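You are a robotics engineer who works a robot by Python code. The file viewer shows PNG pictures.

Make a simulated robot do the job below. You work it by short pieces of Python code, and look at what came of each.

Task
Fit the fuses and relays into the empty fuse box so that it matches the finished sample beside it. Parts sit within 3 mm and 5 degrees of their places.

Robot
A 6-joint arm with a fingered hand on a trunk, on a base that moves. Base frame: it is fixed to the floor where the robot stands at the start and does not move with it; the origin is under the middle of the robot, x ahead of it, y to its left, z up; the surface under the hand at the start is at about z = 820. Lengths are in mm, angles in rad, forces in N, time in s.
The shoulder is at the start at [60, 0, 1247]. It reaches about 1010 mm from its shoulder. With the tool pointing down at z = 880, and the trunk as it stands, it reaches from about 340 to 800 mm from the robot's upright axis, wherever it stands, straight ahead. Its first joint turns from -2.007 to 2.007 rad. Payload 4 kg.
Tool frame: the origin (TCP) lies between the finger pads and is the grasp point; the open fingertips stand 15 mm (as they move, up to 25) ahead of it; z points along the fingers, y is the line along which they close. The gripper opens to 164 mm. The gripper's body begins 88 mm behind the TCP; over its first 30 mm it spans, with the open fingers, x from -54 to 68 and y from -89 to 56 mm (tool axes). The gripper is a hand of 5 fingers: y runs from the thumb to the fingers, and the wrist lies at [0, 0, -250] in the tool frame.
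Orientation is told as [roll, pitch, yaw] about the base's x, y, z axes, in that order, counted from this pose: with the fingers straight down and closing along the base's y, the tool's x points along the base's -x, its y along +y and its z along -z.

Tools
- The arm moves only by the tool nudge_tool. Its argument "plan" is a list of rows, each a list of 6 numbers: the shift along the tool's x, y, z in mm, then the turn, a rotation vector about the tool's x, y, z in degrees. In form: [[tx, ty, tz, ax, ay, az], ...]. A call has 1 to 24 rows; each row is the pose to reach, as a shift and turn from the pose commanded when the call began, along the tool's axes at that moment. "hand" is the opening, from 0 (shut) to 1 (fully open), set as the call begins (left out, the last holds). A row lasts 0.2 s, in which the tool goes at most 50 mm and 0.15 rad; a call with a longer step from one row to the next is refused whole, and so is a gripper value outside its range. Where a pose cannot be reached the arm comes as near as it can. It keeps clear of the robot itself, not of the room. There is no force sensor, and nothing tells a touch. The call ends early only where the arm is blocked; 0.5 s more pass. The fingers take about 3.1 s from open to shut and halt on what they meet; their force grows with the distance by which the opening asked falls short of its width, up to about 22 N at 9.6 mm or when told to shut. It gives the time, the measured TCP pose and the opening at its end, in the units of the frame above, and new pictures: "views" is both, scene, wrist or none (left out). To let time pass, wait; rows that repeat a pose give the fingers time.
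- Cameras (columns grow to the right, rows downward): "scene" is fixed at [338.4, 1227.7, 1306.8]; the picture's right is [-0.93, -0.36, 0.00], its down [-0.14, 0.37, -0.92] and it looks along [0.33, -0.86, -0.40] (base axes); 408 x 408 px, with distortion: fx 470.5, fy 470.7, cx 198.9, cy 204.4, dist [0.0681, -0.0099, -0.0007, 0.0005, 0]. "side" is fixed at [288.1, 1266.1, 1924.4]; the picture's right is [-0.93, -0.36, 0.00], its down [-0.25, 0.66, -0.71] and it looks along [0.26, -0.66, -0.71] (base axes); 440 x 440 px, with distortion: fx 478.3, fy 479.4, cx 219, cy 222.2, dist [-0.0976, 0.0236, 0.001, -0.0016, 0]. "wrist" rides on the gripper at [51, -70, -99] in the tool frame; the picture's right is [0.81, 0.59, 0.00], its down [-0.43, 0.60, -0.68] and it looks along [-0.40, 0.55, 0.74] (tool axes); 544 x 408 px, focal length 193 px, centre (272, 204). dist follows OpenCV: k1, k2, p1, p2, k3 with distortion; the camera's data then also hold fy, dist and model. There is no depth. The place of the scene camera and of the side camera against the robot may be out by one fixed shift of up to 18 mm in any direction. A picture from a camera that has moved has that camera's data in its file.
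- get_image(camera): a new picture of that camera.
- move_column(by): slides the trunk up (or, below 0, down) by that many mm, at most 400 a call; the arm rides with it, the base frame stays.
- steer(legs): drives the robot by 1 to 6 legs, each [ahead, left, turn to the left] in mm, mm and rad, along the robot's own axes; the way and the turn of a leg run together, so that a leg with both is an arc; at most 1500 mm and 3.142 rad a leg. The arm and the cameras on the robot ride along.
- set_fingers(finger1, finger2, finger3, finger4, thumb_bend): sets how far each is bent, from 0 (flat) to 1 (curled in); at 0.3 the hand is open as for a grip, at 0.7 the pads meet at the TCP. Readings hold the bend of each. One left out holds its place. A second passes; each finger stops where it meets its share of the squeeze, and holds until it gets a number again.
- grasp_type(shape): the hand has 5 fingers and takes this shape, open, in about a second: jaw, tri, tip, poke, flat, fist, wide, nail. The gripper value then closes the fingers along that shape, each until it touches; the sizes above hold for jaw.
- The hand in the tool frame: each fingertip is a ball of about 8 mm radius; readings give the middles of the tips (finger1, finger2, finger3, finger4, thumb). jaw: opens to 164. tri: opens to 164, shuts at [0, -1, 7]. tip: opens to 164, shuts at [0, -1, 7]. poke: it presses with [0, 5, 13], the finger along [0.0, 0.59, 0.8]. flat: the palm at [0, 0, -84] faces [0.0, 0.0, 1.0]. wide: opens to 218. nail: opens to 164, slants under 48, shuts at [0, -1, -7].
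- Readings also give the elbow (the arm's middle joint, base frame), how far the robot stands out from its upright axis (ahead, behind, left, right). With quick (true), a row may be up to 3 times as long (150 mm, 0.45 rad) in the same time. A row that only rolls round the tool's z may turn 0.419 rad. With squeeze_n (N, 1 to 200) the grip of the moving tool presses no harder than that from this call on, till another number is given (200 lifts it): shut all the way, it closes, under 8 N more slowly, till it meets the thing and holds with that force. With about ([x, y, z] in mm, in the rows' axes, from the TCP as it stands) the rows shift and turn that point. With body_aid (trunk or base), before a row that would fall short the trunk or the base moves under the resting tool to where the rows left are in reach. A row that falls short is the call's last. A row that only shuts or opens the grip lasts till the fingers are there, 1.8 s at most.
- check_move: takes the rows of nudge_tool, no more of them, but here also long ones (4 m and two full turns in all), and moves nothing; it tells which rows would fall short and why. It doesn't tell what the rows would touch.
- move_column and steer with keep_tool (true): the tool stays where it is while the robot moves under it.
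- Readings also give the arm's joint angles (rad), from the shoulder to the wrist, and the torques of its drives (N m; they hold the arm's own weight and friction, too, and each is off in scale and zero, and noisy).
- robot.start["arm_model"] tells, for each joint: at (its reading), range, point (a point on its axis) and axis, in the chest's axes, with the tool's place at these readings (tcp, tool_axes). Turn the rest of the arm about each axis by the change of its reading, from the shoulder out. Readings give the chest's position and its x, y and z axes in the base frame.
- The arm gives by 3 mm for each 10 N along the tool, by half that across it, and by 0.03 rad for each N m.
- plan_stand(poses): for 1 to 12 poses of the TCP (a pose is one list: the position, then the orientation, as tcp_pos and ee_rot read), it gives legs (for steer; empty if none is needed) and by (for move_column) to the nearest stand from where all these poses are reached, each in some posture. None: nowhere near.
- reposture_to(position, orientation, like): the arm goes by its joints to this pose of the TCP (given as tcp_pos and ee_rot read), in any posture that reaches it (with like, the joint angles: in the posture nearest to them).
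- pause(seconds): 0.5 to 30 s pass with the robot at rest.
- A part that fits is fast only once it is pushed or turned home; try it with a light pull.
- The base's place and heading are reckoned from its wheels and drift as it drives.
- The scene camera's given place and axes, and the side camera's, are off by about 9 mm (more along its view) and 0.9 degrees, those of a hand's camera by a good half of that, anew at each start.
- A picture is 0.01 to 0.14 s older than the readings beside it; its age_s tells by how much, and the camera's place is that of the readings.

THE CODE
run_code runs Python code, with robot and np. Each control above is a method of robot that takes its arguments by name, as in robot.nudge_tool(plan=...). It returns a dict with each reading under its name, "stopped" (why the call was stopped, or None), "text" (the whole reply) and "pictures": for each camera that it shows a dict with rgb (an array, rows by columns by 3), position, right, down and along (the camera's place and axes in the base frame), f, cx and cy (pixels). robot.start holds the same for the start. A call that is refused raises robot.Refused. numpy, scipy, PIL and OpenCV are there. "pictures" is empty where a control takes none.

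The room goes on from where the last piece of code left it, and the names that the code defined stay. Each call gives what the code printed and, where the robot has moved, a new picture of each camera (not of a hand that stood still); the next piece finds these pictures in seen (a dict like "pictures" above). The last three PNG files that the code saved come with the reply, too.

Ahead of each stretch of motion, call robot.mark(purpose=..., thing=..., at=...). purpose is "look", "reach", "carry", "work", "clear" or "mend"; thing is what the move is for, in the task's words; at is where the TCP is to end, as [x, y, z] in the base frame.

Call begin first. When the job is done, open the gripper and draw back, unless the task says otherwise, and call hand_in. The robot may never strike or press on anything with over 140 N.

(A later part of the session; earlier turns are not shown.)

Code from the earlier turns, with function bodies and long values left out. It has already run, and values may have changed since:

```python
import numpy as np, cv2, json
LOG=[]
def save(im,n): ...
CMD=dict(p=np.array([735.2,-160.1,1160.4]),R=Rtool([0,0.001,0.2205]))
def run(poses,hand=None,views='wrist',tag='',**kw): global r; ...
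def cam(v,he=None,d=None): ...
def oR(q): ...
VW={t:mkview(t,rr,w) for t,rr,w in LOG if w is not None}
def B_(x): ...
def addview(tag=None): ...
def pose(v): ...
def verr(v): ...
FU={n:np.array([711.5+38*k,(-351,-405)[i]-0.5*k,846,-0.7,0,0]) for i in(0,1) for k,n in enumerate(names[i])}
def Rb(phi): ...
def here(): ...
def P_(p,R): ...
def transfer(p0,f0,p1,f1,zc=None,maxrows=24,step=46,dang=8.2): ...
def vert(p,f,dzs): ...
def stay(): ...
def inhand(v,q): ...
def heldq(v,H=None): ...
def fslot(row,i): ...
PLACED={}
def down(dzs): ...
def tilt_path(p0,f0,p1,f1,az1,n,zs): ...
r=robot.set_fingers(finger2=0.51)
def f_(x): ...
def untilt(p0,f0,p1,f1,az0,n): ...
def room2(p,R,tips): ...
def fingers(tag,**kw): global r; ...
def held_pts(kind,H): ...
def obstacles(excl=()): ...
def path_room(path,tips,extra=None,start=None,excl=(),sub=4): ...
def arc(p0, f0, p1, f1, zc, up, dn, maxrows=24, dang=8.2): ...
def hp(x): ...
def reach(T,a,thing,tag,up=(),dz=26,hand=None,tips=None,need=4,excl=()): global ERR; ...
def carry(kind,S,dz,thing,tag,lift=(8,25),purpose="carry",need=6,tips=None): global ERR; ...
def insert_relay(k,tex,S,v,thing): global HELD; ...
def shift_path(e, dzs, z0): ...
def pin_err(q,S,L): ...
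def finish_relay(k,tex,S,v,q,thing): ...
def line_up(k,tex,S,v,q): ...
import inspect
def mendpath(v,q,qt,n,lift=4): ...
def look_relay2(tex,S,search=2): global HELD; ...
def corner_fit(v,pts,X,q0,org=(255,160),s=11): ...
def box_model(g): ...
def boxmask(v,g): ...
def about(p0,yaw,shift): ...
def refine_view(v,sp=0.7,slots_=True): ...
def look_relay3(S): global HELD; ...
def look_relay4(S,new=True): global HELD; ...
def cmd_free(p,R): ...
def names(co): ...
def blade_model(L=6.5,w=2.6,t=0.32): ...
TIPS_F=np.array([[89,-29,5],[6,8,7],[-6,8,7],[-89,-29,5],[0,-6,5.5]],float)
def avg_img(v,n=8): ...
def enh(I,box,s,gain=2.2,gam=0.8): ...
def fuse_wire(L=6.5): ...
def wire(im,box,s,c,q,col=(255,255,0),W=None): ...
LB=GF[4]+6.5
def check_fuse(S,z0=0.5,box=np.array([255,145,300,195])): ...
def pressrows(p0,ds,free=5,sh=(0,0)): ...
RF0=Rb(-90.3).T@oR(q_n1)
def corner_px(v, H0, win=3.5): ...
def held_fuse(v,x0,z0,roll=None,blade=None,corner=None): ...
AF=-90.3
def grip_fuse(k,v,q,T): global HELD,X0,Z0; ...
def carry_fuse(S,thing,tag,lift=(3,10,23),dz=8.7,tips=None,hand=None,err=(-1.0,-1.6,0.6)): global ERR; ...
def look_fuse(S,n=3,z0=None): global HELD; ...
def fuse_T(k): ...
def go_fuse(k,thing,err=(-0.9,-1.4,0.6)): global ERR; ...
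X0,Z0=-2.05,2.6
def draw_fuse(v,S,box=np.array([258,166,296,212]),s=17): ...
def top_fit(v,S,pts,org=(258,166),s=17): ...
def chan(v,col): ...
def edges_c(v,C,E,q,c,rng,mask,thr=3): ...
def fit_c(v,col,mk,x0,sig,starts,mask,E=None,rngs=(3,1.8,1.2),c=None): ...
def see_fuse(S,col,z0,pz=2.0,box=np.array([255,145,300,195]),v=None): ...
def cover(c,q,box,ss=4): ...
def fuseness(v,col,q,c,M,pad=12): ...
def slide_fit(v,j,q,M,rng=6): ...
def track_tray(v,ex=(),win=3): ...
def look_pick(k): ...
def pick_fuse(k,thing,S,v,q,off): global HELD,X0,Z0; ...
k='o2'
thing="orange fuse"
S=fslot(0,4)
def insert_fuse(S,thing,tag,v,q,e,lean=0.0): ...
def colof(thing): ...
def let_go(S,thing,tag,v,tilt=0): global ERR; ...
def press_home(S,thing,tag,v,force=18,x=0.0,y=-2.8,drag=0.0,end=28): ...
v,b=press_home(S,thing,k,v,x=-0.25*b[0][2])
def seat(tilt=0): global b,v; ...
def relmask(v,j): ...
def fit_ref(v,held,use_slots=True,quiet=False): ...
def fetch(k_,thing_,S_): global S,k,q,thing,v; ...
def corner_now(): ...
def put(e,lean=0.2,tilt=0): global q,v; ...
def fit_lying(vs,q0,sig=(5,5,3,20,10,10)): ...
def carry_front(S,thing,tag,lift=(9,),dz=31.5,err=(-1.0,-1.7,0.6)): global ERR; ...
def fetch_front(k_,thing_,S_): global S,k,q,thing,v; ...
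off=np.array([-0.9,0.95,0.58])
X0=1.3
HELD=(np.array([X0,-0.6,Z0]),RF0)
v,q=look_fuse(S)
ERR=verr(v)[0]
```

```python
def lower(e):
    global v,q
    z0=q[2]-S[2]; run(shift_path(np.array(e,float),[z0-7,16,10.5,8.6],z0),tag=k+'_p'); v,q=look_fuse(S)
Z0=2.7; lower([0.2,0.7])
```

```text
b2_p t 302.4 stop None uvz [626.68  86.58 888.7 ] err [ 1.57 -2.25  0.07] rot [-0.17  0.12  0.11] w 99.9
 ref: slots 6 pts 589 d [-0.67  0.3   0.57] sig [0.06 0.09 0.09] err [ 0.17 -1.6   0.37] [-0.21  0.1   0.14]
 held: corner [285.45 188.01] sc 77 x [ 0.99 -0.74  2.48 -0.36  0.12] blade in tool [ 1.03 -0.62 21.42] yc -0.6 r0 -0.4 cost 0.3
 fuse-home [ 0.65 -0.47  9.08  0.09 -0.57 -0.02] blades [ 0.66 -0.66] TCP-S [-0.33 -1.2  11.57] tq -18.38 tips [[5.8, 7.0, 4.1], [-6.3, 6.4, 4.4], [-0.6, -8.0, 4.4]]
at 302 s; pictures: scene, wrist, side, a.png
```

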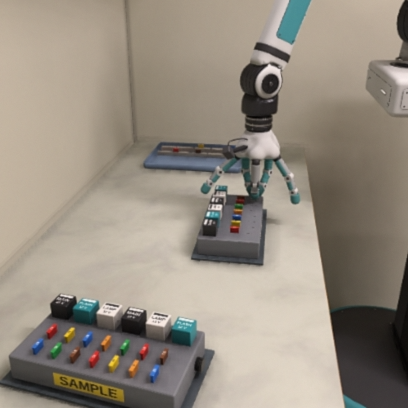

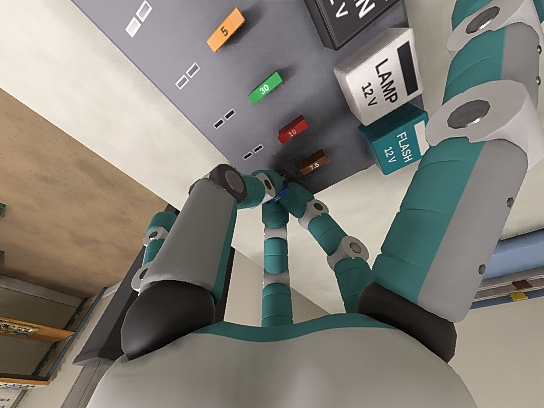

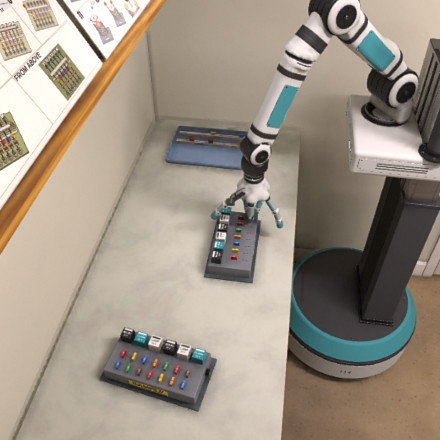

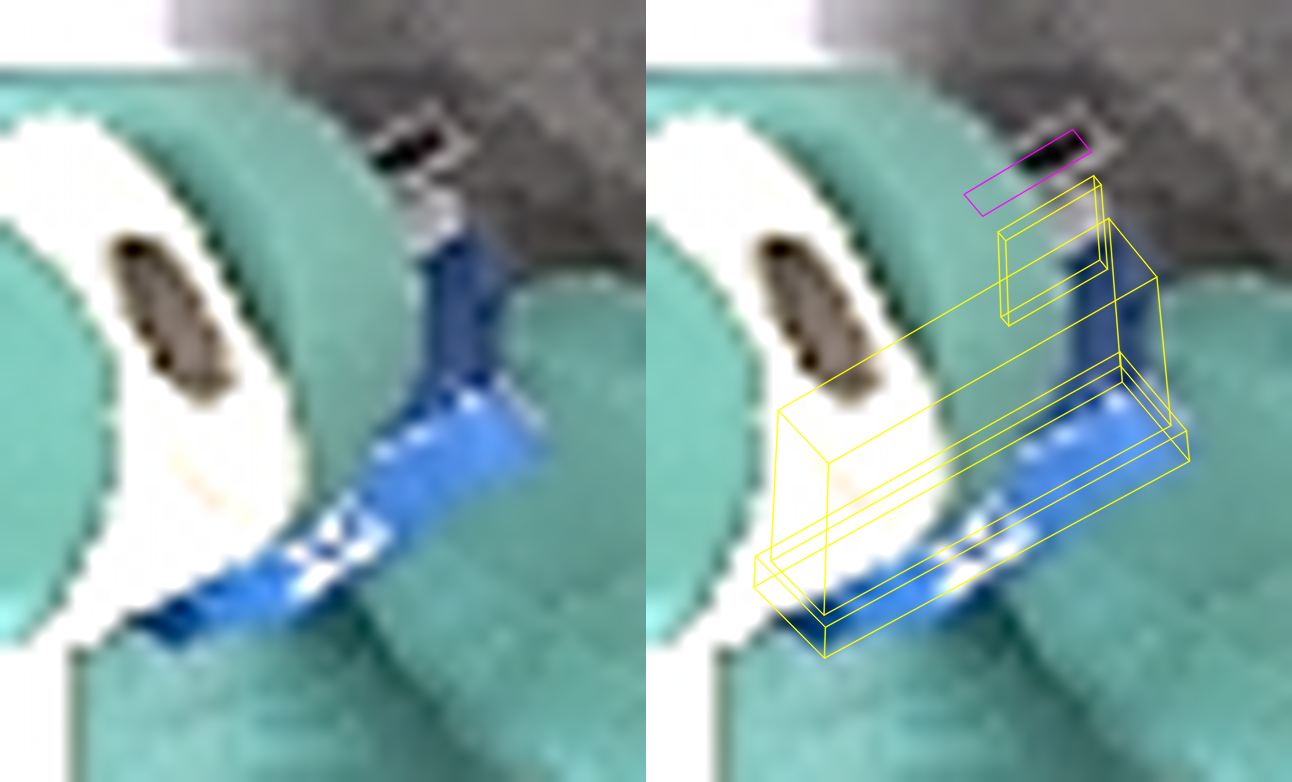

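```python
put([0.85,-0.7],lean=0.2,tilt=10); print([ (t,rr['fingertips'][0]) for t,rr,_ in LOG[-3:]])
```

```text
b2_i t 304.2 stop None uvz [624.14  88.07 880.4 ] err [ 1.1  -1.06  3.65] rot [-0.17  0.    0.11] w 99.9
 ref: slots 5 pts 549 d [-0.36  0.06 -0.08] sig [0.05 0.09 0.09] err [ 0.37 -1.58  3.97] [-0.21  0.05  0.1 ]
 held: corner [285.51 188.13] sc 119 x [ 1.11 -0.91  1.98 -0.71 -0.05] blade in tool [ 1.09 -0.67 20.92] yc -0.6 r0 -0.4 cost 0.2
 fuse-home [-1.09  0.02  1.31  0.05 -0.92  0.1 ] blades [-1.12 -0.28] TCP-S [-2.2  -0.87  3.29] tq -14.93 tips [[5.8, 7.0, 4.1], [-6.3, 6.4, 4.4], [-0.6, -8.0, 4.4]]
 corner moved [0.05 0.17]
b2_r t 305.6 stop None uvz [623.5   86.57 901.6 ] err [-0.33 -1.75  0.57] rot [0.   0.03 0.  ] w 15.5
 ref: slots 8 pts 625 d [-0.01 -0.42 -0.06] sig [0.07 0.1  0.12] err [-0.71 -1.16  0.15] [-0.11  0.07 -0.05]
 proud 1.87 roll 3.4 pitch -2.3 [-0.11  0.06] sig [0.72 1.78 2.38] score 10.1 TCP-S [-2.49 -1.26 23.75]
b2_pr t 307.9 stop None uvz [621.95  85.59 886.6 ] err [-0.21 -0.4  11.03] rot [ 0.06 -0.14 -0.05] w 0.0
 ref: slots 8 pts 634 d [ 0.8   0.19 -0.25] sig [0.06 0.09 0.1 ] err [ 0.32  0.02 11.35] [ 0.02 -0.23  0.04]
 pressed: TCP-S [-3.13 -2.41  9.49] thumb over top 9.7 tq -4.43 [[5.9, 8.9, 8.9], [-7.1, 10.2, 8.9], [0.7, 3.0, -0.2]]
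b2_u t 308.9 stop None uvz [622.96  86.9  904.8 ] err [-1.17 -0.91 -0.47] rot [-0.28  0.03  0.01] w 20.3
 ref: slots 7 pts 613 d [-0.17 -0.53 -0.45] sig [0.07 0.1  0.12] err [-1.01 -1.65 -0.04] [-0.23  0.11 -0.01]
 proud -0.56 roll -0.2 pitch -0.1 [-0.11  0.06] sig [0.73 1.64 2.97] score 9.1 TCP-S [-2.49 -2.26 27.8 ]
[('b2_r', [112.8, -35.8, -10.0]), ('b2_pr', [105.0, -34.0, -4.3]), ('b2_u', [112.0, -35.7, -9.8])]
at 309 s; pictures: scene, wrist, side, c.png, a.png, b.png
```

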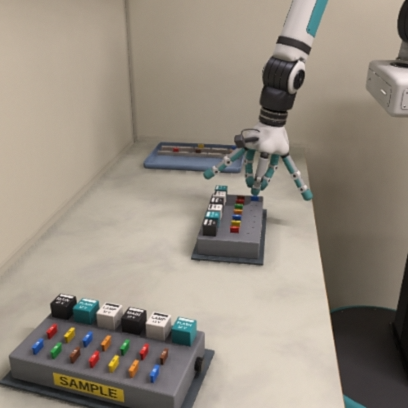

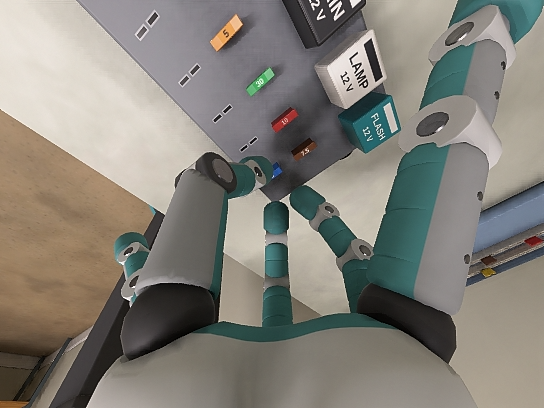

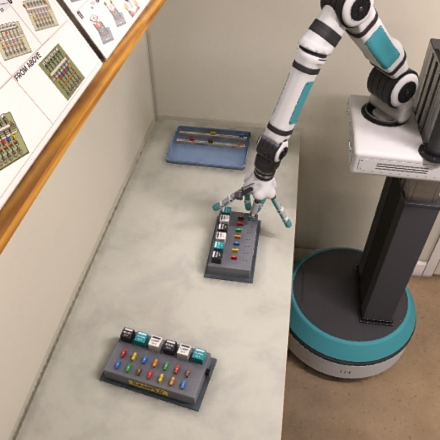

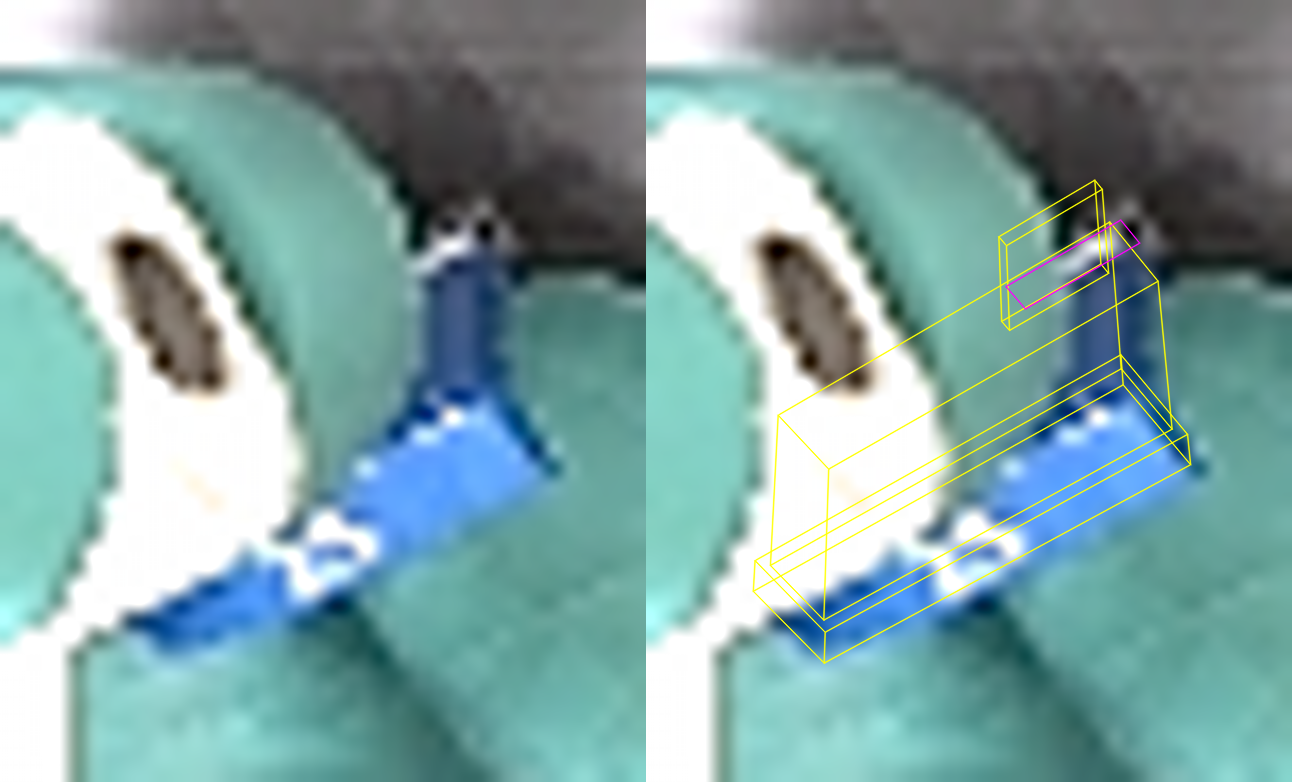

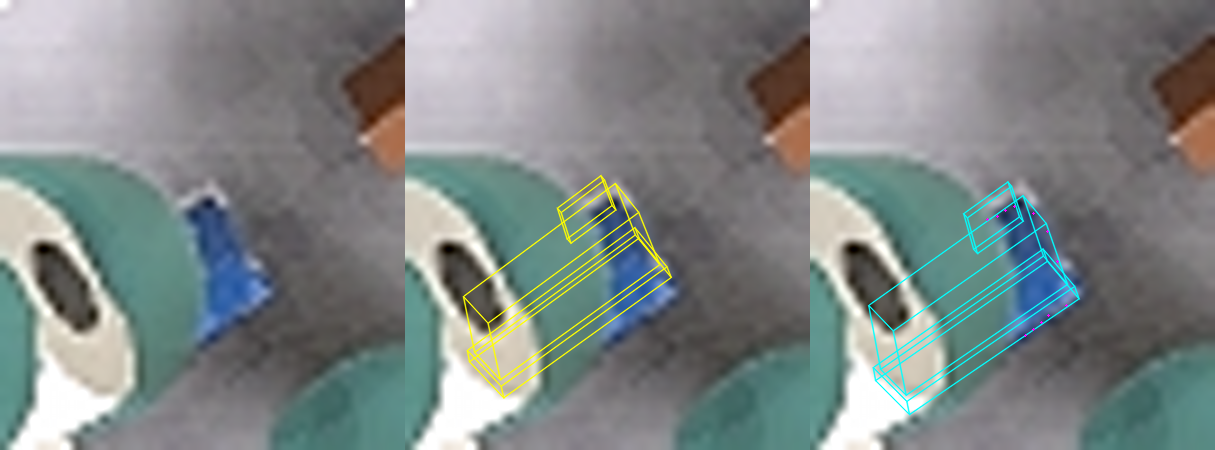

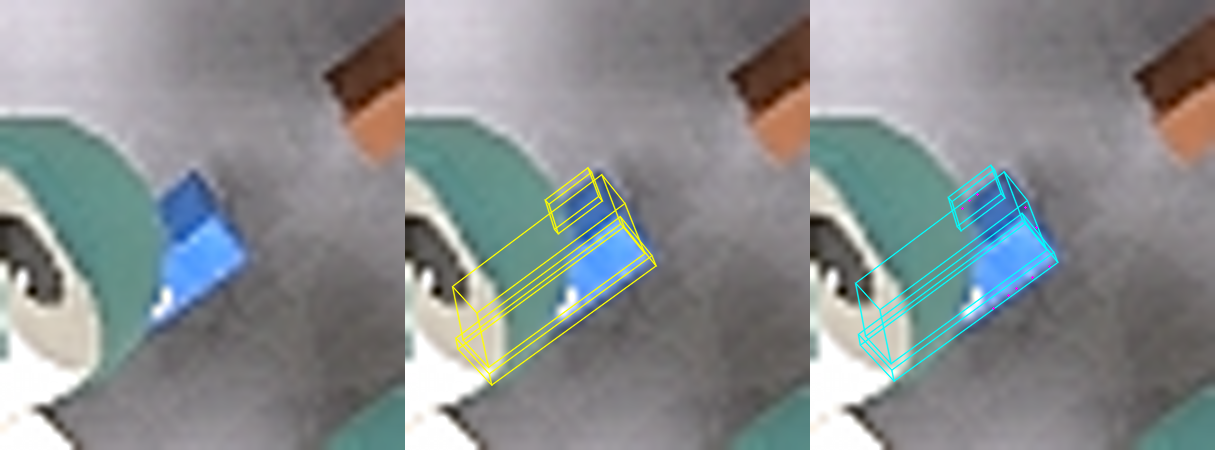

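```python
PLACED['F17']=('F',S)
def pick_fuse(k,thing,S,v,q,off):
    global HELD,X0,Z0
    if (np.abs(off)>[1.1,1.3,1.0]).any():
        assert np.abs(off).max()<5
        run([(CMD['p']-B_(off*[0.9,0.9,0.7]),CMD['R'])],tag=k+'_g2'); v,q,off=look_pick(k); assert np.abs(off).max()<1.6
    h=inhand(v,q)[0]; X0,Z0=h[0],h[2]-1.8
    robot.mark(purpose="carry",thing=thing,at=[float(x) for x in B_(S[:3]+[0,0,4])])
    run(stay()+down([-2.5,-7.5,-14]),hand=0.025,tag=k+'_l'); print(r['fingertips'],r['bend'],r['joint torques'][1])
    del FU[k]; v=addview(); H=held_fuse(v,X0,Z0+0.7); box=np.array([262,160,300,210])
    im=enh(v['img'],box,8,1.4); save(np.hstack([im,wire(im,box,8,cam(v),heldq(v,H))]),'c.png')
    HELD=(np.array([X0,-0.6,Z0]),RF0)
    assert 4.5<r['gripper_width']<12 and abs(H[0][0]-X0)<1.2 and abs(H[0][1])<2 and abs(H[0][2]-Z0-.7)<1.8,'grip?'
    return v
def insert_fuse(S,thing,tag,v,q,e,lean=0.0):
    robot.mark(purpose="work",thing=thing,at=[float(x) for x in B_(S[:3]+[0,0,4])])
    z0=q[2]-S[2]; p0=CMD['p'].copy(); zs=([max(7.7,z0-1.2)] if np.linalg.norm(e)>0.5 else[])+[6.6,4.8,2.5,-0.5,-2.5,-2.8]
    run([(p0+B_([-e[0]-0.09*max(0,4.8-z),-e[1]+(lean-0.4)*np.clip((4.8-z)/7.6,0,1),z-z0]),CMD['R']) for z in zs],tag=tag)
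    return look_fuse(S,z0=Z0-0.8)
def seat(tilt=0):
    global v,b
    v,b=let_go(S,thing,k,v,tilt)
    v,b=press_home(S,thing,k,v,force=15,y=-0.9,x=float(np.clip(-0.25*b[0][2],-2,2)))
    assert b[0][0]<0.5,'not home'
def fetch_front(k_,thing_,S_):
    global k,thing,S,v,q
    k,thing,S=k_,thing_,S_
    v,q,off=go_fuse(k,thing,err=(-0.8,-1.5,0.9)); v=pick_fuse(k,thing,S,v,q,off); rest_front()
def rest_front():
    global v,q
    carry_front(S,thing,k+'_t',err=(-0.5,-1.6,0.6)); v,q=look_fuse(S); assert r['fingertips'][0][0]>108
    lower(pin_err(q,S,LB)+[0.7,-0.4])
fetch_front('o1',"orange fuse",fslot(1,6))
```

```text
path 15 0 {}
o1_g t 312.9 stop None uvz [ 712.12 -348.54  852.1 ] err [-1.08 -1.64  1.27] rot [ 0.17  0.29 -0.06] w 20.2
 tray dv -0.02 yaw 0.02 dz 0.38 slid {'o1': -0.2} n 31 rms 0.15 err [-1.26 -1.12  2.07] [ 0.08  0.28 -0.1 ]
 slid {'o1': (-0.25, 16, 27)}
 hand off [-0.21  0.4   1.17]
o1_g2 t 313.5 stop None uvz [ 711.32 -349.38  850.6 ] err [-2.08 -2.12  0.59] rot [ 0.17  0.29 -0.06] w 20.2
 tray dv 0.23 yaw 0.02 dz 0.04 slid {'o1': 0.0, 'b1': 0.2} n 36 rms 0.11 err [-1.67 -1.59  1.41] [ 0.08  0.27 -0.08]
 slid {'o1': (0.0, 16, 29)}
 hand off [-0.42 -0.67 -0.32]
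o1_l t 315.2 stop None uvz [ 712.95 -348.93  864.2 ] err [-0.44 -1.67  0.19] rot [ 0.17  0.29 -0.06] w 6.9
[[101.5, -33.3, 0.0], [6.4, 7.8, 5.0], [-5.7, 7.8, 6.1], [-100.1, -33.0, -0.9], [0.2, -7.5, 4.2]] [0.16, 0.7, 0.7, 0.18, 0.69] -19.92
 held: corner [287.06 187.98] sc 222 x [ 1.53  0.3   3.21  3.7  -0.2 ] blade in tool [ 1.46 -0.93 22.11] yc 0.1 r0 3.9 cost 0.5
 path 14 0 912 {'R6': (6.8, 'row', 10.8, 'finger', 1), 'R5': (6.0, 'row', 11.2, 'finger', 1), 'R4': (6.5, 'row', 12.5, 'finger', 1)}
o1_t t 319.0 stop None uvz [624.97 115.14 910.9 ] err [-0.14 -2.29  0.39] rot [ 0.06  0.29 -0.06] w 6.4
[[98.8, -31.3, -0.1], [6.1, 7.3, 5.0], [-5.5, 6.9, 4.4], [-88.9, -29.3, 5.5], [-0.3, -7.2, 5.7]]
o1_tf t 319.9 None bend [0.13, 0.7, 0.7, 0.27, 0.68] [[104.0, -33.5, -3.3], [6.1, 7.3, 5.0], [-5.5, 6.9, 4.4], [-88.9, -29.3, 5.5], [-0.3, -7.2, 5.7]] w 92.7
 ref: slots 8 pts 567 d [-0.41  0.16 -0.84] sig [0.07 0.09 0.12] err [-0.15 -2.84 -0.47] [-0.04  0.28 -0.08]
 held: corner [285.5  188.64] sc 116 x [ 0.81 -0.42  2.1  -3.09  0.03] blade in tool [ 0.82  0.6  21.01] yc -0.1 r0 -2.9 cost 0.3
 fuse-home [ 0.02 -1.42 30.51 -0.13 -3.13  0.25] blades [-0.07 -2.45] TCP-S [-0.78 -1.83 32.61] tq -18.19 tips [[6.1, 7.3, 5.0], [-5.5, 6.9, 4.4], [-0.3, -7.2, 5.7]]
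Traceback (most recent call last):
  File "code168", line 33, in <module>
    fetch_front('o1',"orange fuse",fslot(1,6))
    ~~~~~~~~~~~^^^^^^^^^^^^^^^^^^^^^^^^^^^^^^^
  File "code168", line 28, in fetch_front
    v,q,off=go_fuse(k,thing,err=(-0.8,-1.5,0.9)); v=pick_fuse(k,thing,S,v,q,off); rest_front()
                                                                                  ~~~~~~~~~~^^
  File "code168", line 31, in rest_front
    carry_front(S,thing,k+'_t',err=(-0.5,-1.6,0.6)); v,q=look_fuse(S); assert r['fingertips'][0][0]>108
                                                                              ^^^^^^^^^^^^^^^^^^^^^^^^^
AssertionError
at 320 s; pictures: scene, wrist, side, b.png, c.png, a.png
```

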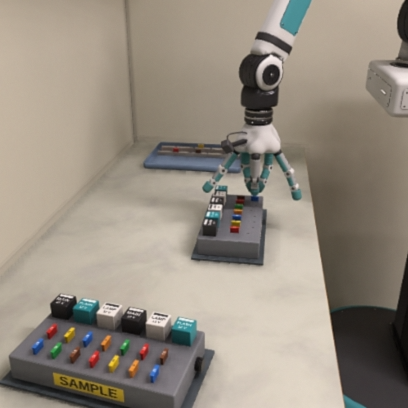

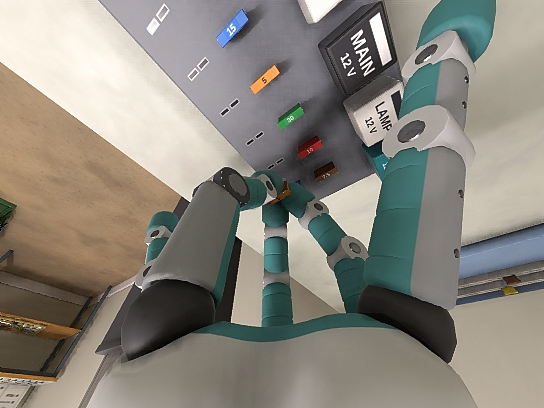

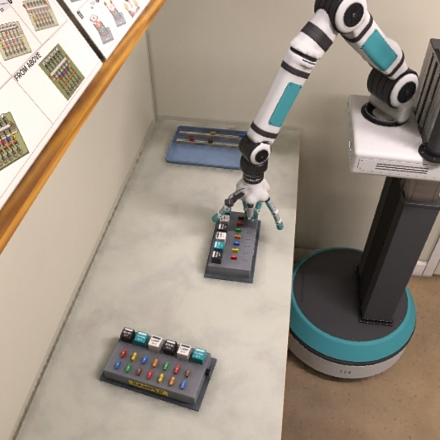

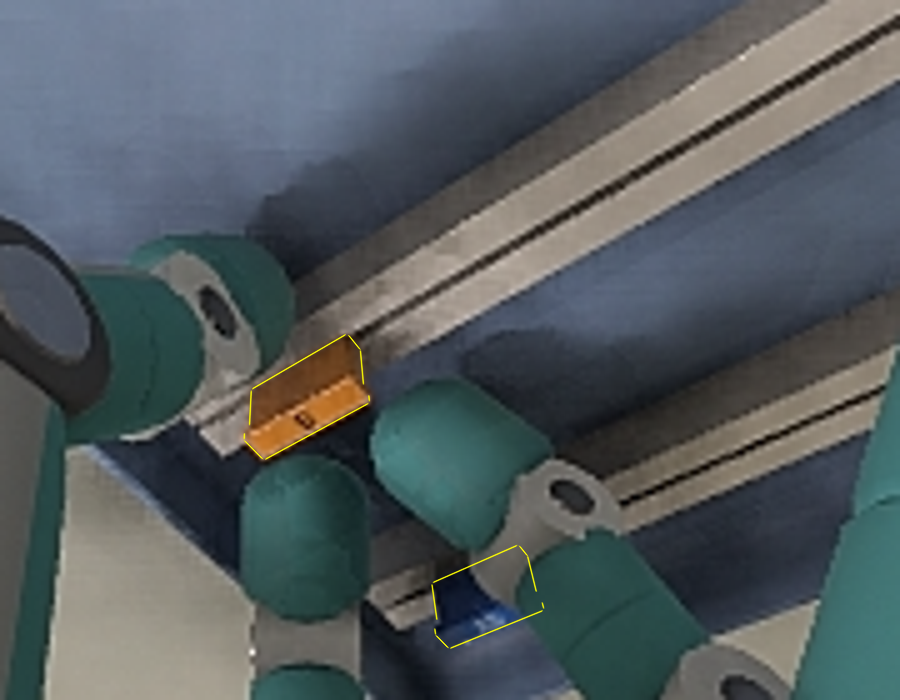

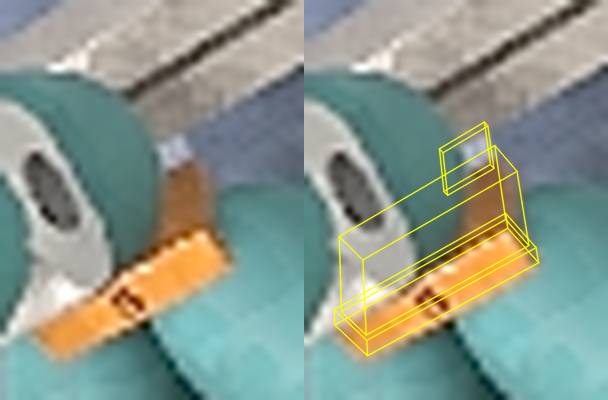

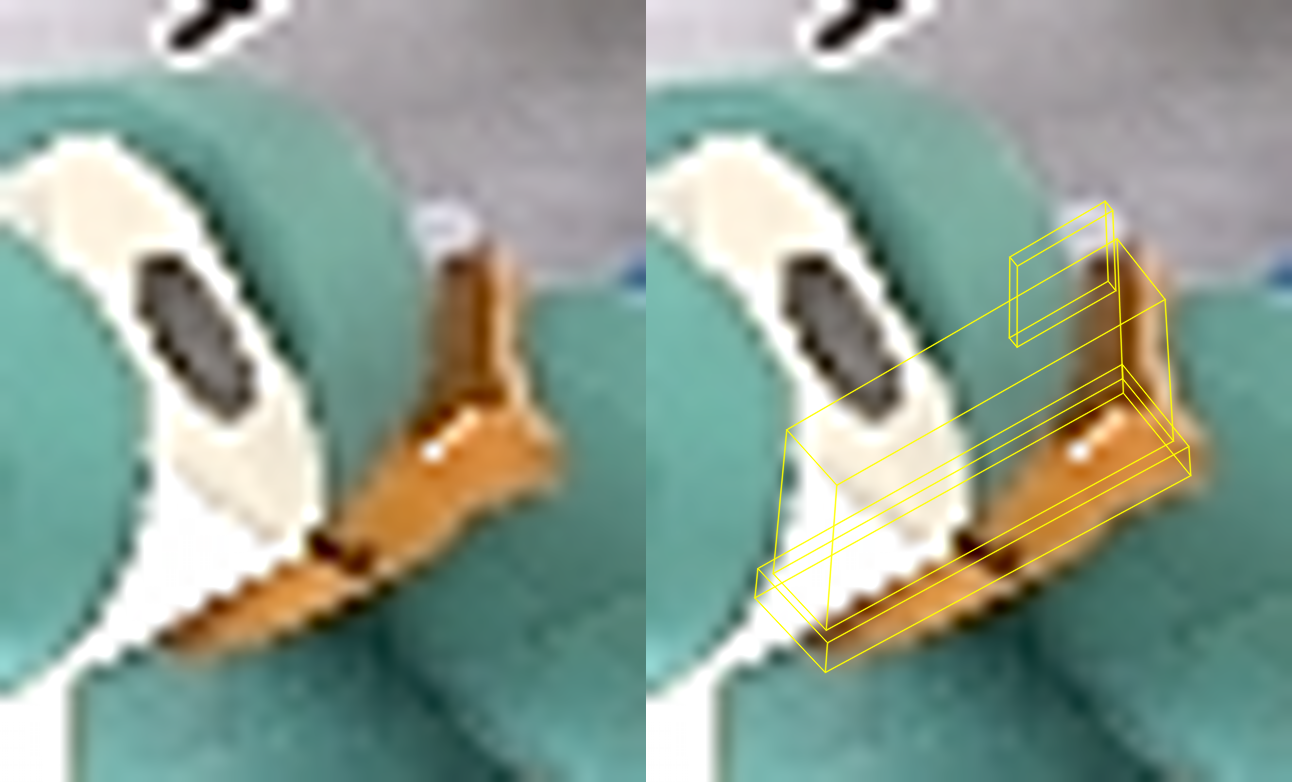

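```python
fingers(k+'_tf2',finger1=0.0); X0=1.5; v,q=look_fuse(S)
ERR=verr(v)[0]; print(path_room([(CMD['p']+[0,2,-(pose(v)[0][2]-S[2]-3.3)],CMD['R'])],np.array(r['fingertips'])))
```

```text
o1_tf2 t 320.8 None bend [0.12, 0.7, 0.7, 0.27, 0.68] [[105.4, -34.5, -4.1], [6.1, 7.3, 5.0], [-5.5, 6.9, 4.4], [-88.9, -29.3, 5.5], [-0.3, -7.2, 5.7]] w 94.0
 ref: slots 8 pts 569 d [-0.41  0.16 -0.77] sig [0.07 0.09 0.12] err [-0.15 -2.84 -0.45] [-0.04  0.28 -0.08]
 held: corner [285.66 188.53] sc 119 x [ 1.01 -0.49  2.01 -3.13  0.07] blade in tool [ 1.04  0.54 20.92] yc -0.1 r0 -2.9 cost 0.7
 fuse-home [ 0.22 -1.35 30.62 -0.13 -3.18  0.2 ] blades [ 0.15 -2.4 ] TCP-S [-0.78 -1.84 32.63] tq -18.26 tips [[6.1, 7.3, 5.0], [-5.5, 6.9, 4.4], [-0.3, -7.2, 5.7]]
{'R4': (-2.4, 'row', 1.0, 'finger', 1), 'F17': (1.2, 'row', 1.0, 'finger', 2), 'box': (0.4, 'row', 1.0, 'finger', 5), 'F07': (3.2, 'row', 1.0, 'finger', 2), 'F06': (6.7, 'row', 1.0, 'finger', 2)}
at 321 s; pictures: scene, wrist, side, a.png
```

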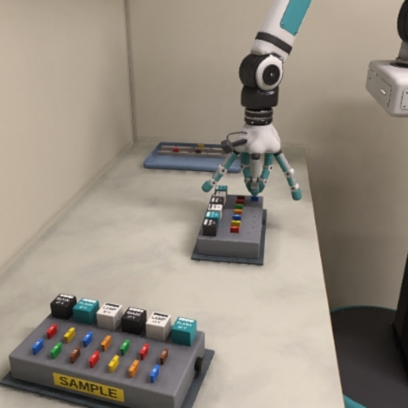

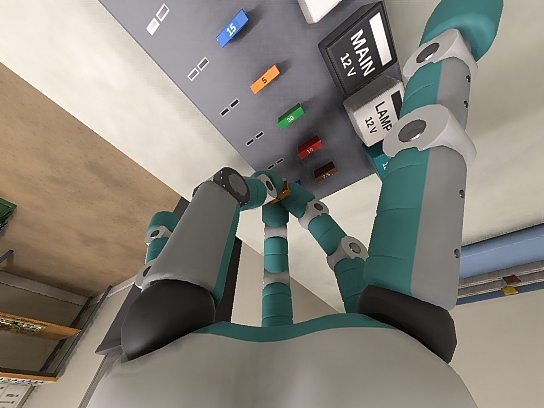

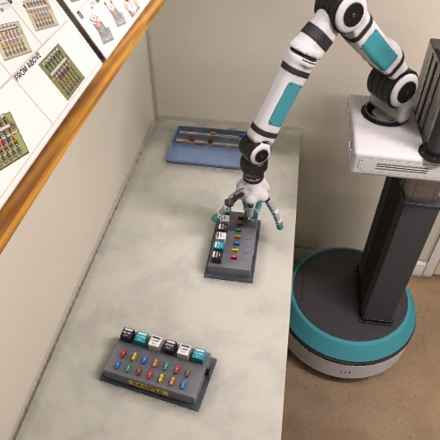

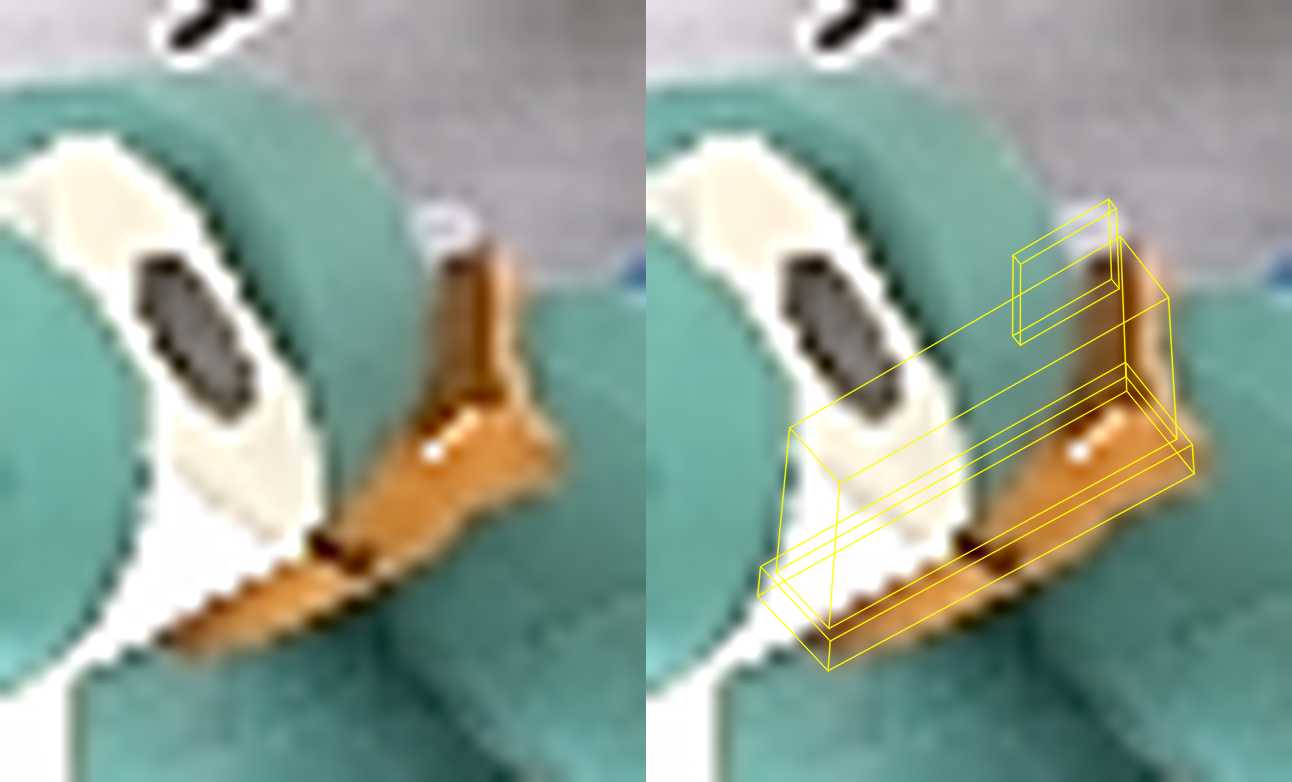

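```python
X0=1.7; HELD=held_fuse(v,X0,Z0,roll=-0.5,corner=[286.94,188.76]); q=heldq(v); print(pin_err(q,S,LB))
lower(pin_err(q,S,LB)+[0.5,-0.2])
```

```text
held: corner [286.94 188.76] sc 0 x [ 1.61  0.03  1.98 -0.25  0.11] blade in tool [ 1.64  0.11 20.92] yc -0.1 r0 -0.5 cost 0.1
[ 0.76 -1.97]
o1_p t 321.9 stop None uvz [623.59 116.78 888.8 ] err [-0.26 -2.82  0.34] rot [ 0.06  0.29 -0.06] w 94.1
 ref: slots 6 pts 480 d [-0.28  0.32 -0.52] sig [0.06 0.08 0.1 ] err [-0.65 -2.42  0.08] [-0.03  0.25 -0.07]
 held: corner [285.45 188.55] sc 81 x [ 0.98 -0.63  1.91 -3.25  0.12] blade in tool [ 1.02  0.45 20.82] yc -0.1 r0 -2.9 cost 1.5
 fuse-home [-1.57  1.37  9.2  -0.12 -3.29  0.13] blades [-1.62  0.29] TCP-S [-2.54  0.75 11.12] tq -18.98 tips [[6.1, 7.3, 5.0], [-5.5, 6.9, 4.4], [-0.3, -7.2, 5.7]]
at 322 s; pictures: scene, wrist, side, a.png
```

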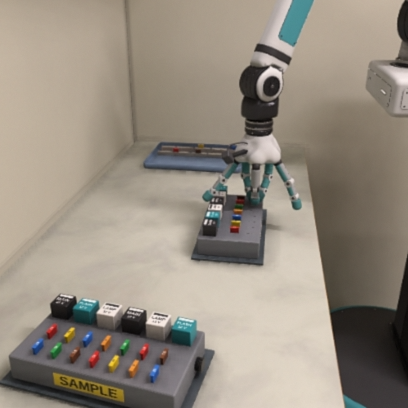

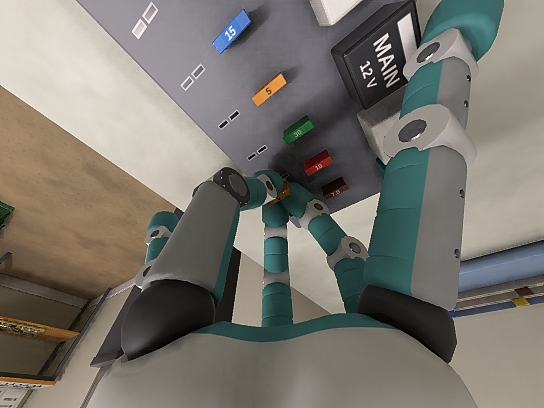

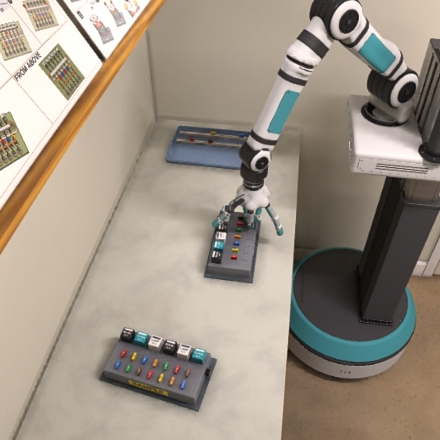

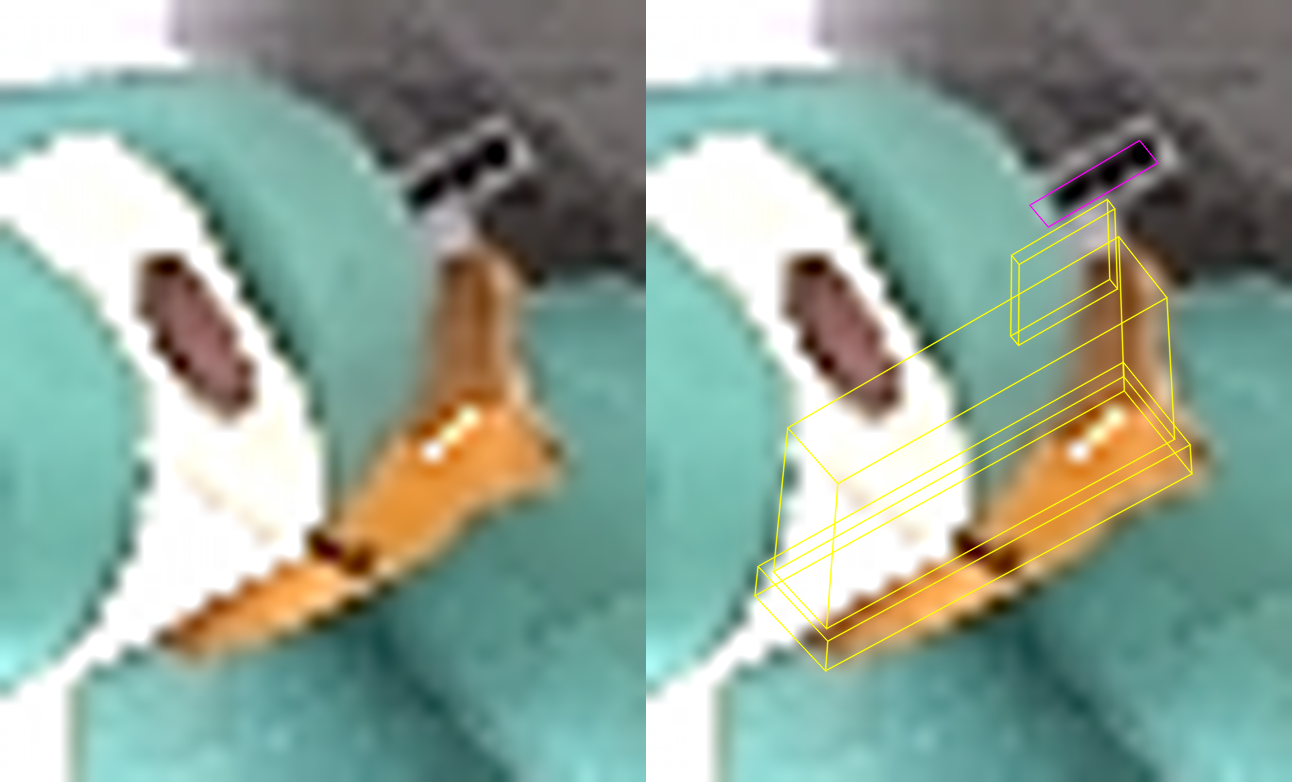

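```python
put([-0.95,0.5],lean=0.0,tilt=10)
```

```text
o1_i t 323.4 stop None uvz [623.8  117.25 881.2 ] err [-0.32 -1.45  4.74] rot [ 0.06  0.29 -0.06] w 100.5
 ref: slots 5 pts 532 d [-0.03 -0.14 -0.6 ] sig [0.05 0.07 0.09] err [-0.26 -2.19  3.95] [-0.06  0.21 -0.05]
 held: corner [285.49 188.64] sc 104 x [ 1.1  -0.84  1.39 -3.76 -0.06] blade in tool [ 1.09  0.4  20.29] yc -0.1 r0 -2.9 cost 1.3
 fuse-home [-0.78  0.92  1.59 -0.1  -3.82  0.27] blades [-0.88 -0.34] TCP-S [-1.88  0.09  2.98] tq -14.93 tips [[6.1, 7.3, 5.0], [-5.5, 6.9, 4.4], [-0.3, -7.2, 5.7]]
 corner moved [0.03 0.14]
o1_r t 324.7 stop None uvz [623.3  114.08 900.9 ] err [-0.67 -2.24 -0.13] rot [ 0.    0.03 -0.11] w 16.7
 ref: slots 8 pts 620 d [-0.52 -0.35 -0.49] sig [0.07 0.07 0.11] err [-1.61 -2.31 -0.27] [-0.05  0.01 -0.08]
 proud 2.53 roll 2.5 pitch -0.7 [-0.02 -0.  ] sig [0.7  1.51 2.17] score 11.7 TCP-S [-3.38 -2.41 23.33]
o1_pr t 327.0 stop None uvz [624.61 119.93 893.8 ] err [ 1.74  3.82 16.8 ] rot [ 0.96 -0.67 -0.17] w 0.0
 ref: slots 8 pts 597 d [-0.86 -0.55 -0.84] sig [0.07 0.07 0.11] err [ 1.01  3.04 16.49] [ 0.92 -0.67 -0.09]
 pressed: TCP-S [-1.86  2.73 16.06] thumb over top 11.8 tq 2.16 [[5.6, 5.4, 11.9], [-6.3, 6.7, 11.4], [-0.1, -2.2, 4.3]]
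o1_pr2 t 327.9 stop None uvz [623.38 120.41 893.5 ] err [ 2.    4.75 21.5 ] rot [ 1.07 -0.89 -0.03] w 0.0
 ref: slots 8 pts 599 d [-0.4  -0.2  -1.06] sig [0.07 0.07 0.11] err [ 1.58  4.   20.56] [ 1.   -0.88 -0.04]
 pressed: TCP-S [-2.78  3.25 15.13] thumb over top 11.7 tq 6.85 [[6.2, 7.5, 12.8], [-4.3, 7.6, 12.2], [0.1, -1.5, 3.4]]
o1_u t 329.0 stop None uvz [623.19 118.2  905.7 ] err [-1.54  0.36  0.  ] rot [ 0.12 -0.03 -0.09] w 20.7
 ref: slots 7 pts 607 d [ 0.52 -0.52 -0.68] sig [0.07 0.08 0.11] err [-0.99 -1.42 -0.48] [-0.07 -0.01 -0.04]
 proud -0.13 roll -0.2 pitch 4.9 [-0.    0.01] sig [0.7  1.57 2.33] score 15.7 TCP-S [-2.    0.   27.79]
at 329 s; pictures: scene, wrist, side, c.png, a.png, b.png
```

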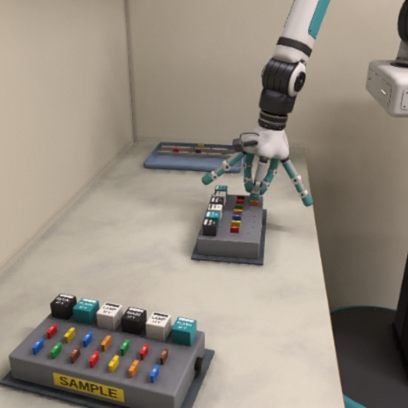

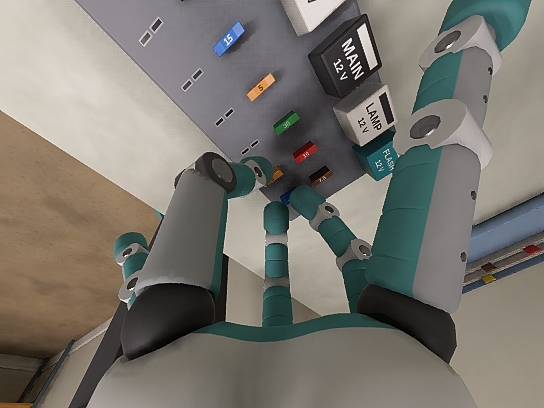

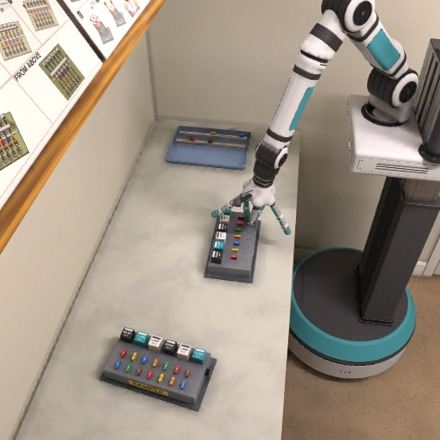

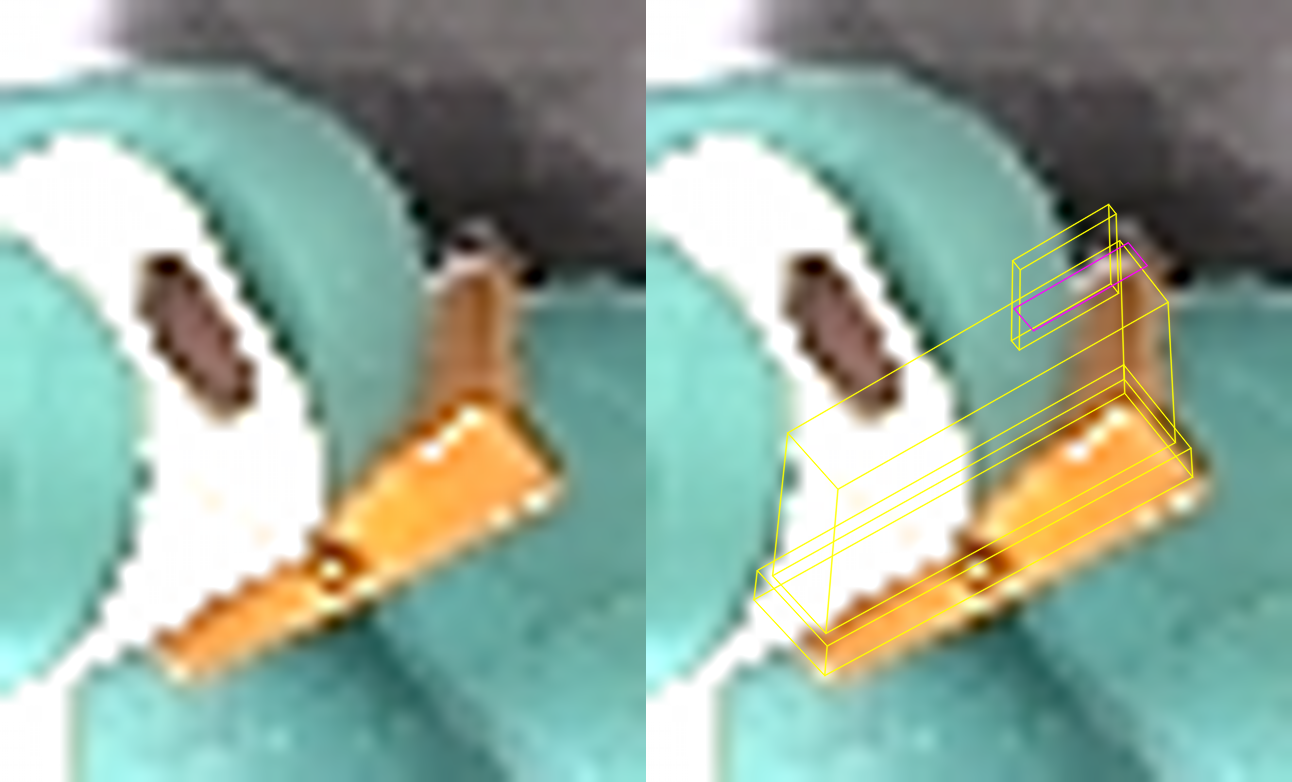

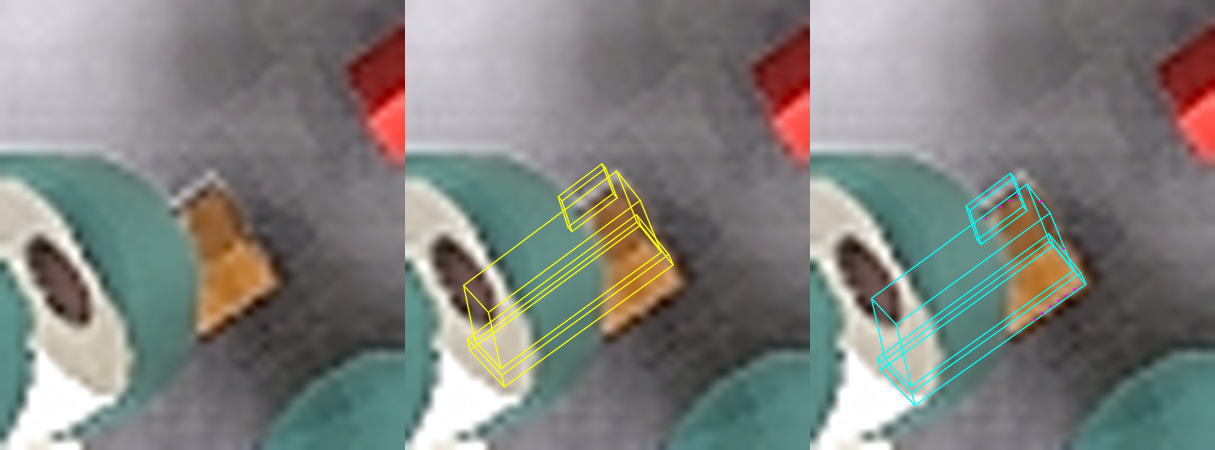

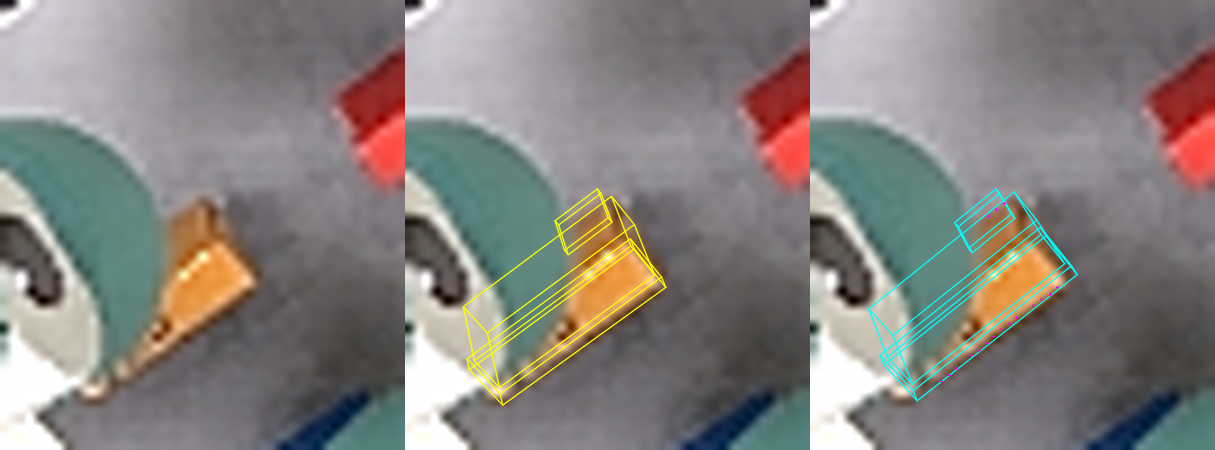

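```python
PLACED['F16']=('F',S); print([(t,rr['fingertips'][0]) for t,rr,_ in LOG[-7:]])
src_=inspect.getsource(press_home).replace("hp_[2]<14.6","hp_[2]<16.6"); exec(src_)
def seat(tilt=0):
    global v,b
    v,b=let_go(S,thing,k,v,tilt)
    v,b=press_home(S,thing,k,v,force=15,y=-1.7,x=float(np.clip(-0.25*b[0][2],-2,2)))
    assert b[0][0]<0.5,'not home'
def rest_front():
    global v,q
    carry_front(S,thing,k+'_t',err=(-0.5,-1.9,0.3)); v,q=look_fuse(S); assert r['fingertips'][0][0]>103
    lower(pin_err(q,S,LB)+[0.3,-0.1])
fetch_front('y1',"yellow fuse",fslot(1,5))
```

```text
[('o1_tf2', [105.4, -34.5, -4.1]), ('o1_p', [105.4, -34.5, -4.1]), ('o1_i', [111.4, -35.9, -9.1]), ('o1_r', [110.0, -35.6, -9.6]), ('o1_pr', [104.9, -34.1, -3.8]), ('o1_pr2', [104.9, -34.1, -3.8]), ('o1_u', [109.8, -34.9, -8.1])]
 path 18 0 {}
y1_g t 333.5 stop None uvz [ 824.22 -404.44  851.1 ] err [-2.13 -1.59  0.27] rot [ 0.17 -0.23  0.11] w 20.8
 tray dv 0.72 yaw -0.00 dz 0.42 slid {'n2': 0.8, 'y1': 0.3} n 68 rms 0.12 err [-1.02 -1.65  0.89] [ 0.1  -0.2   0.16]
 slid {'n2': (0.5, 24, 23), 'r2': (-0.5, 78, 69), 'y1': (0.0, 14, 26)}
 hand off [-0.22 -0.87 -0.01]
y1_l t 335.2 stop None uvz [ 825.04 -404.93  864.1 ] err [-1.31 -2.08 -0.73] rot [ 0.17 -0.12  0.22] w 7.4
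[[100.3, -34.1, -1.3], [6.7, 8.2, 5.4], [-7.4, 7.7, 6.0], [-99.5, -32.5, 0.8], [-0.5, -8.2, 5.7]] [0.17, 0.7, 0.69, 0.17, 0.68] -23.97
 held: corner [286.4  187.47] sc 253 x [ 1.26 -0.06  3.46 -0.09 -0.15] blade in tool [ 1.21 -0.03 22.4 ] yc -0.1 r0 0.0 cost 0.4
 path 16 0 0 {'R4': (6.0, 'row', 13.8, 'finger', 1), 'R3': (7.7, 'row', 15.0, 'finger', 1)}
y1_t t 339.5 stop None uvz [624.65 143.49 911.3 ] err [-0.83 -2.23  0.18] rot [ 0.17 -0.12  0.22] w 6.9
[[88.4, -28.5, 4.9], [6.4, 6.6, 5.1], [-6.3, 7.1, 4.5], [-89.7, -28.7, 5.2], [0.3, -7.2, 4.7]]
y1_tf t 340.4 None bend [0.09, 0.7, 0.7, 0.27, 0.69] [[110.3, -36.6, -10.0], [6.4, 6.6, 5.1], [-6.3, 7.1, 4.5], [-89.7, -28.7, 5.2], [0.3, -7.2, 4.7]] w 99.5
 ref: slots 8 pts 592 d [-0.09 -0.3  -0.43] sig [0.07 0.1  0.12] err [-0.89 -2.54 -0.31] [ 0.07 -0.21  0.15]
 held: corner [287.17 187.62] sc 78 x [ 1.7   0.05  3.    0.15 -0.28] blade in tool [ 1.61 -0.   21.94] yc -0.2 r0 0.3 cost 1.8
 fuse-home [ 0.43 -1.28 30.39  0.1   0.23  0.07] blades [ 0.41 -1.21] TCP-S [-1.28 -1.24 33.38] tq -18.91 tips [[6.4, 6.6, 5.1], [-6.3, 7.1, 4.5], [0.3, -7.2, 4.7]]
y1_p t 341.5 stop None uvz [624.15 144.94 889.6 ] err [-0.62 -2.1   0.27] rot [ 0.17 -0.12  0.22] w 98.5
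 ref: slots 7 pts 494 d [ 0.16  0.59 -0.  ] sig [0.06 0.09 0.1 ] err [-0.39 -2.53  0.73] [ 0.04 -0.11  0.2 ]
 held: corner [285.67 188.22] sc 79 x [ 0.87 -0.33  2.67  0.04 -0.1 ] blade in tool [ 0.84 -0.35 21.61] yc -0.2 r0 0.3 cost 0.1
 fuse-home [-0.62  0.42  9.97  0.15  0.08 -0.01] blades [-0.62  0.44] TCP-S [-1.5   0.08 12.64] tq -19.05 tips [[6.4, 6.6, 5.1], [-6.3, 7.1, 4.5], [0.3, -7.2, 4.7]]
at 341 s; pictures: scene, wrist, side, b.png, c.png, a.png
```

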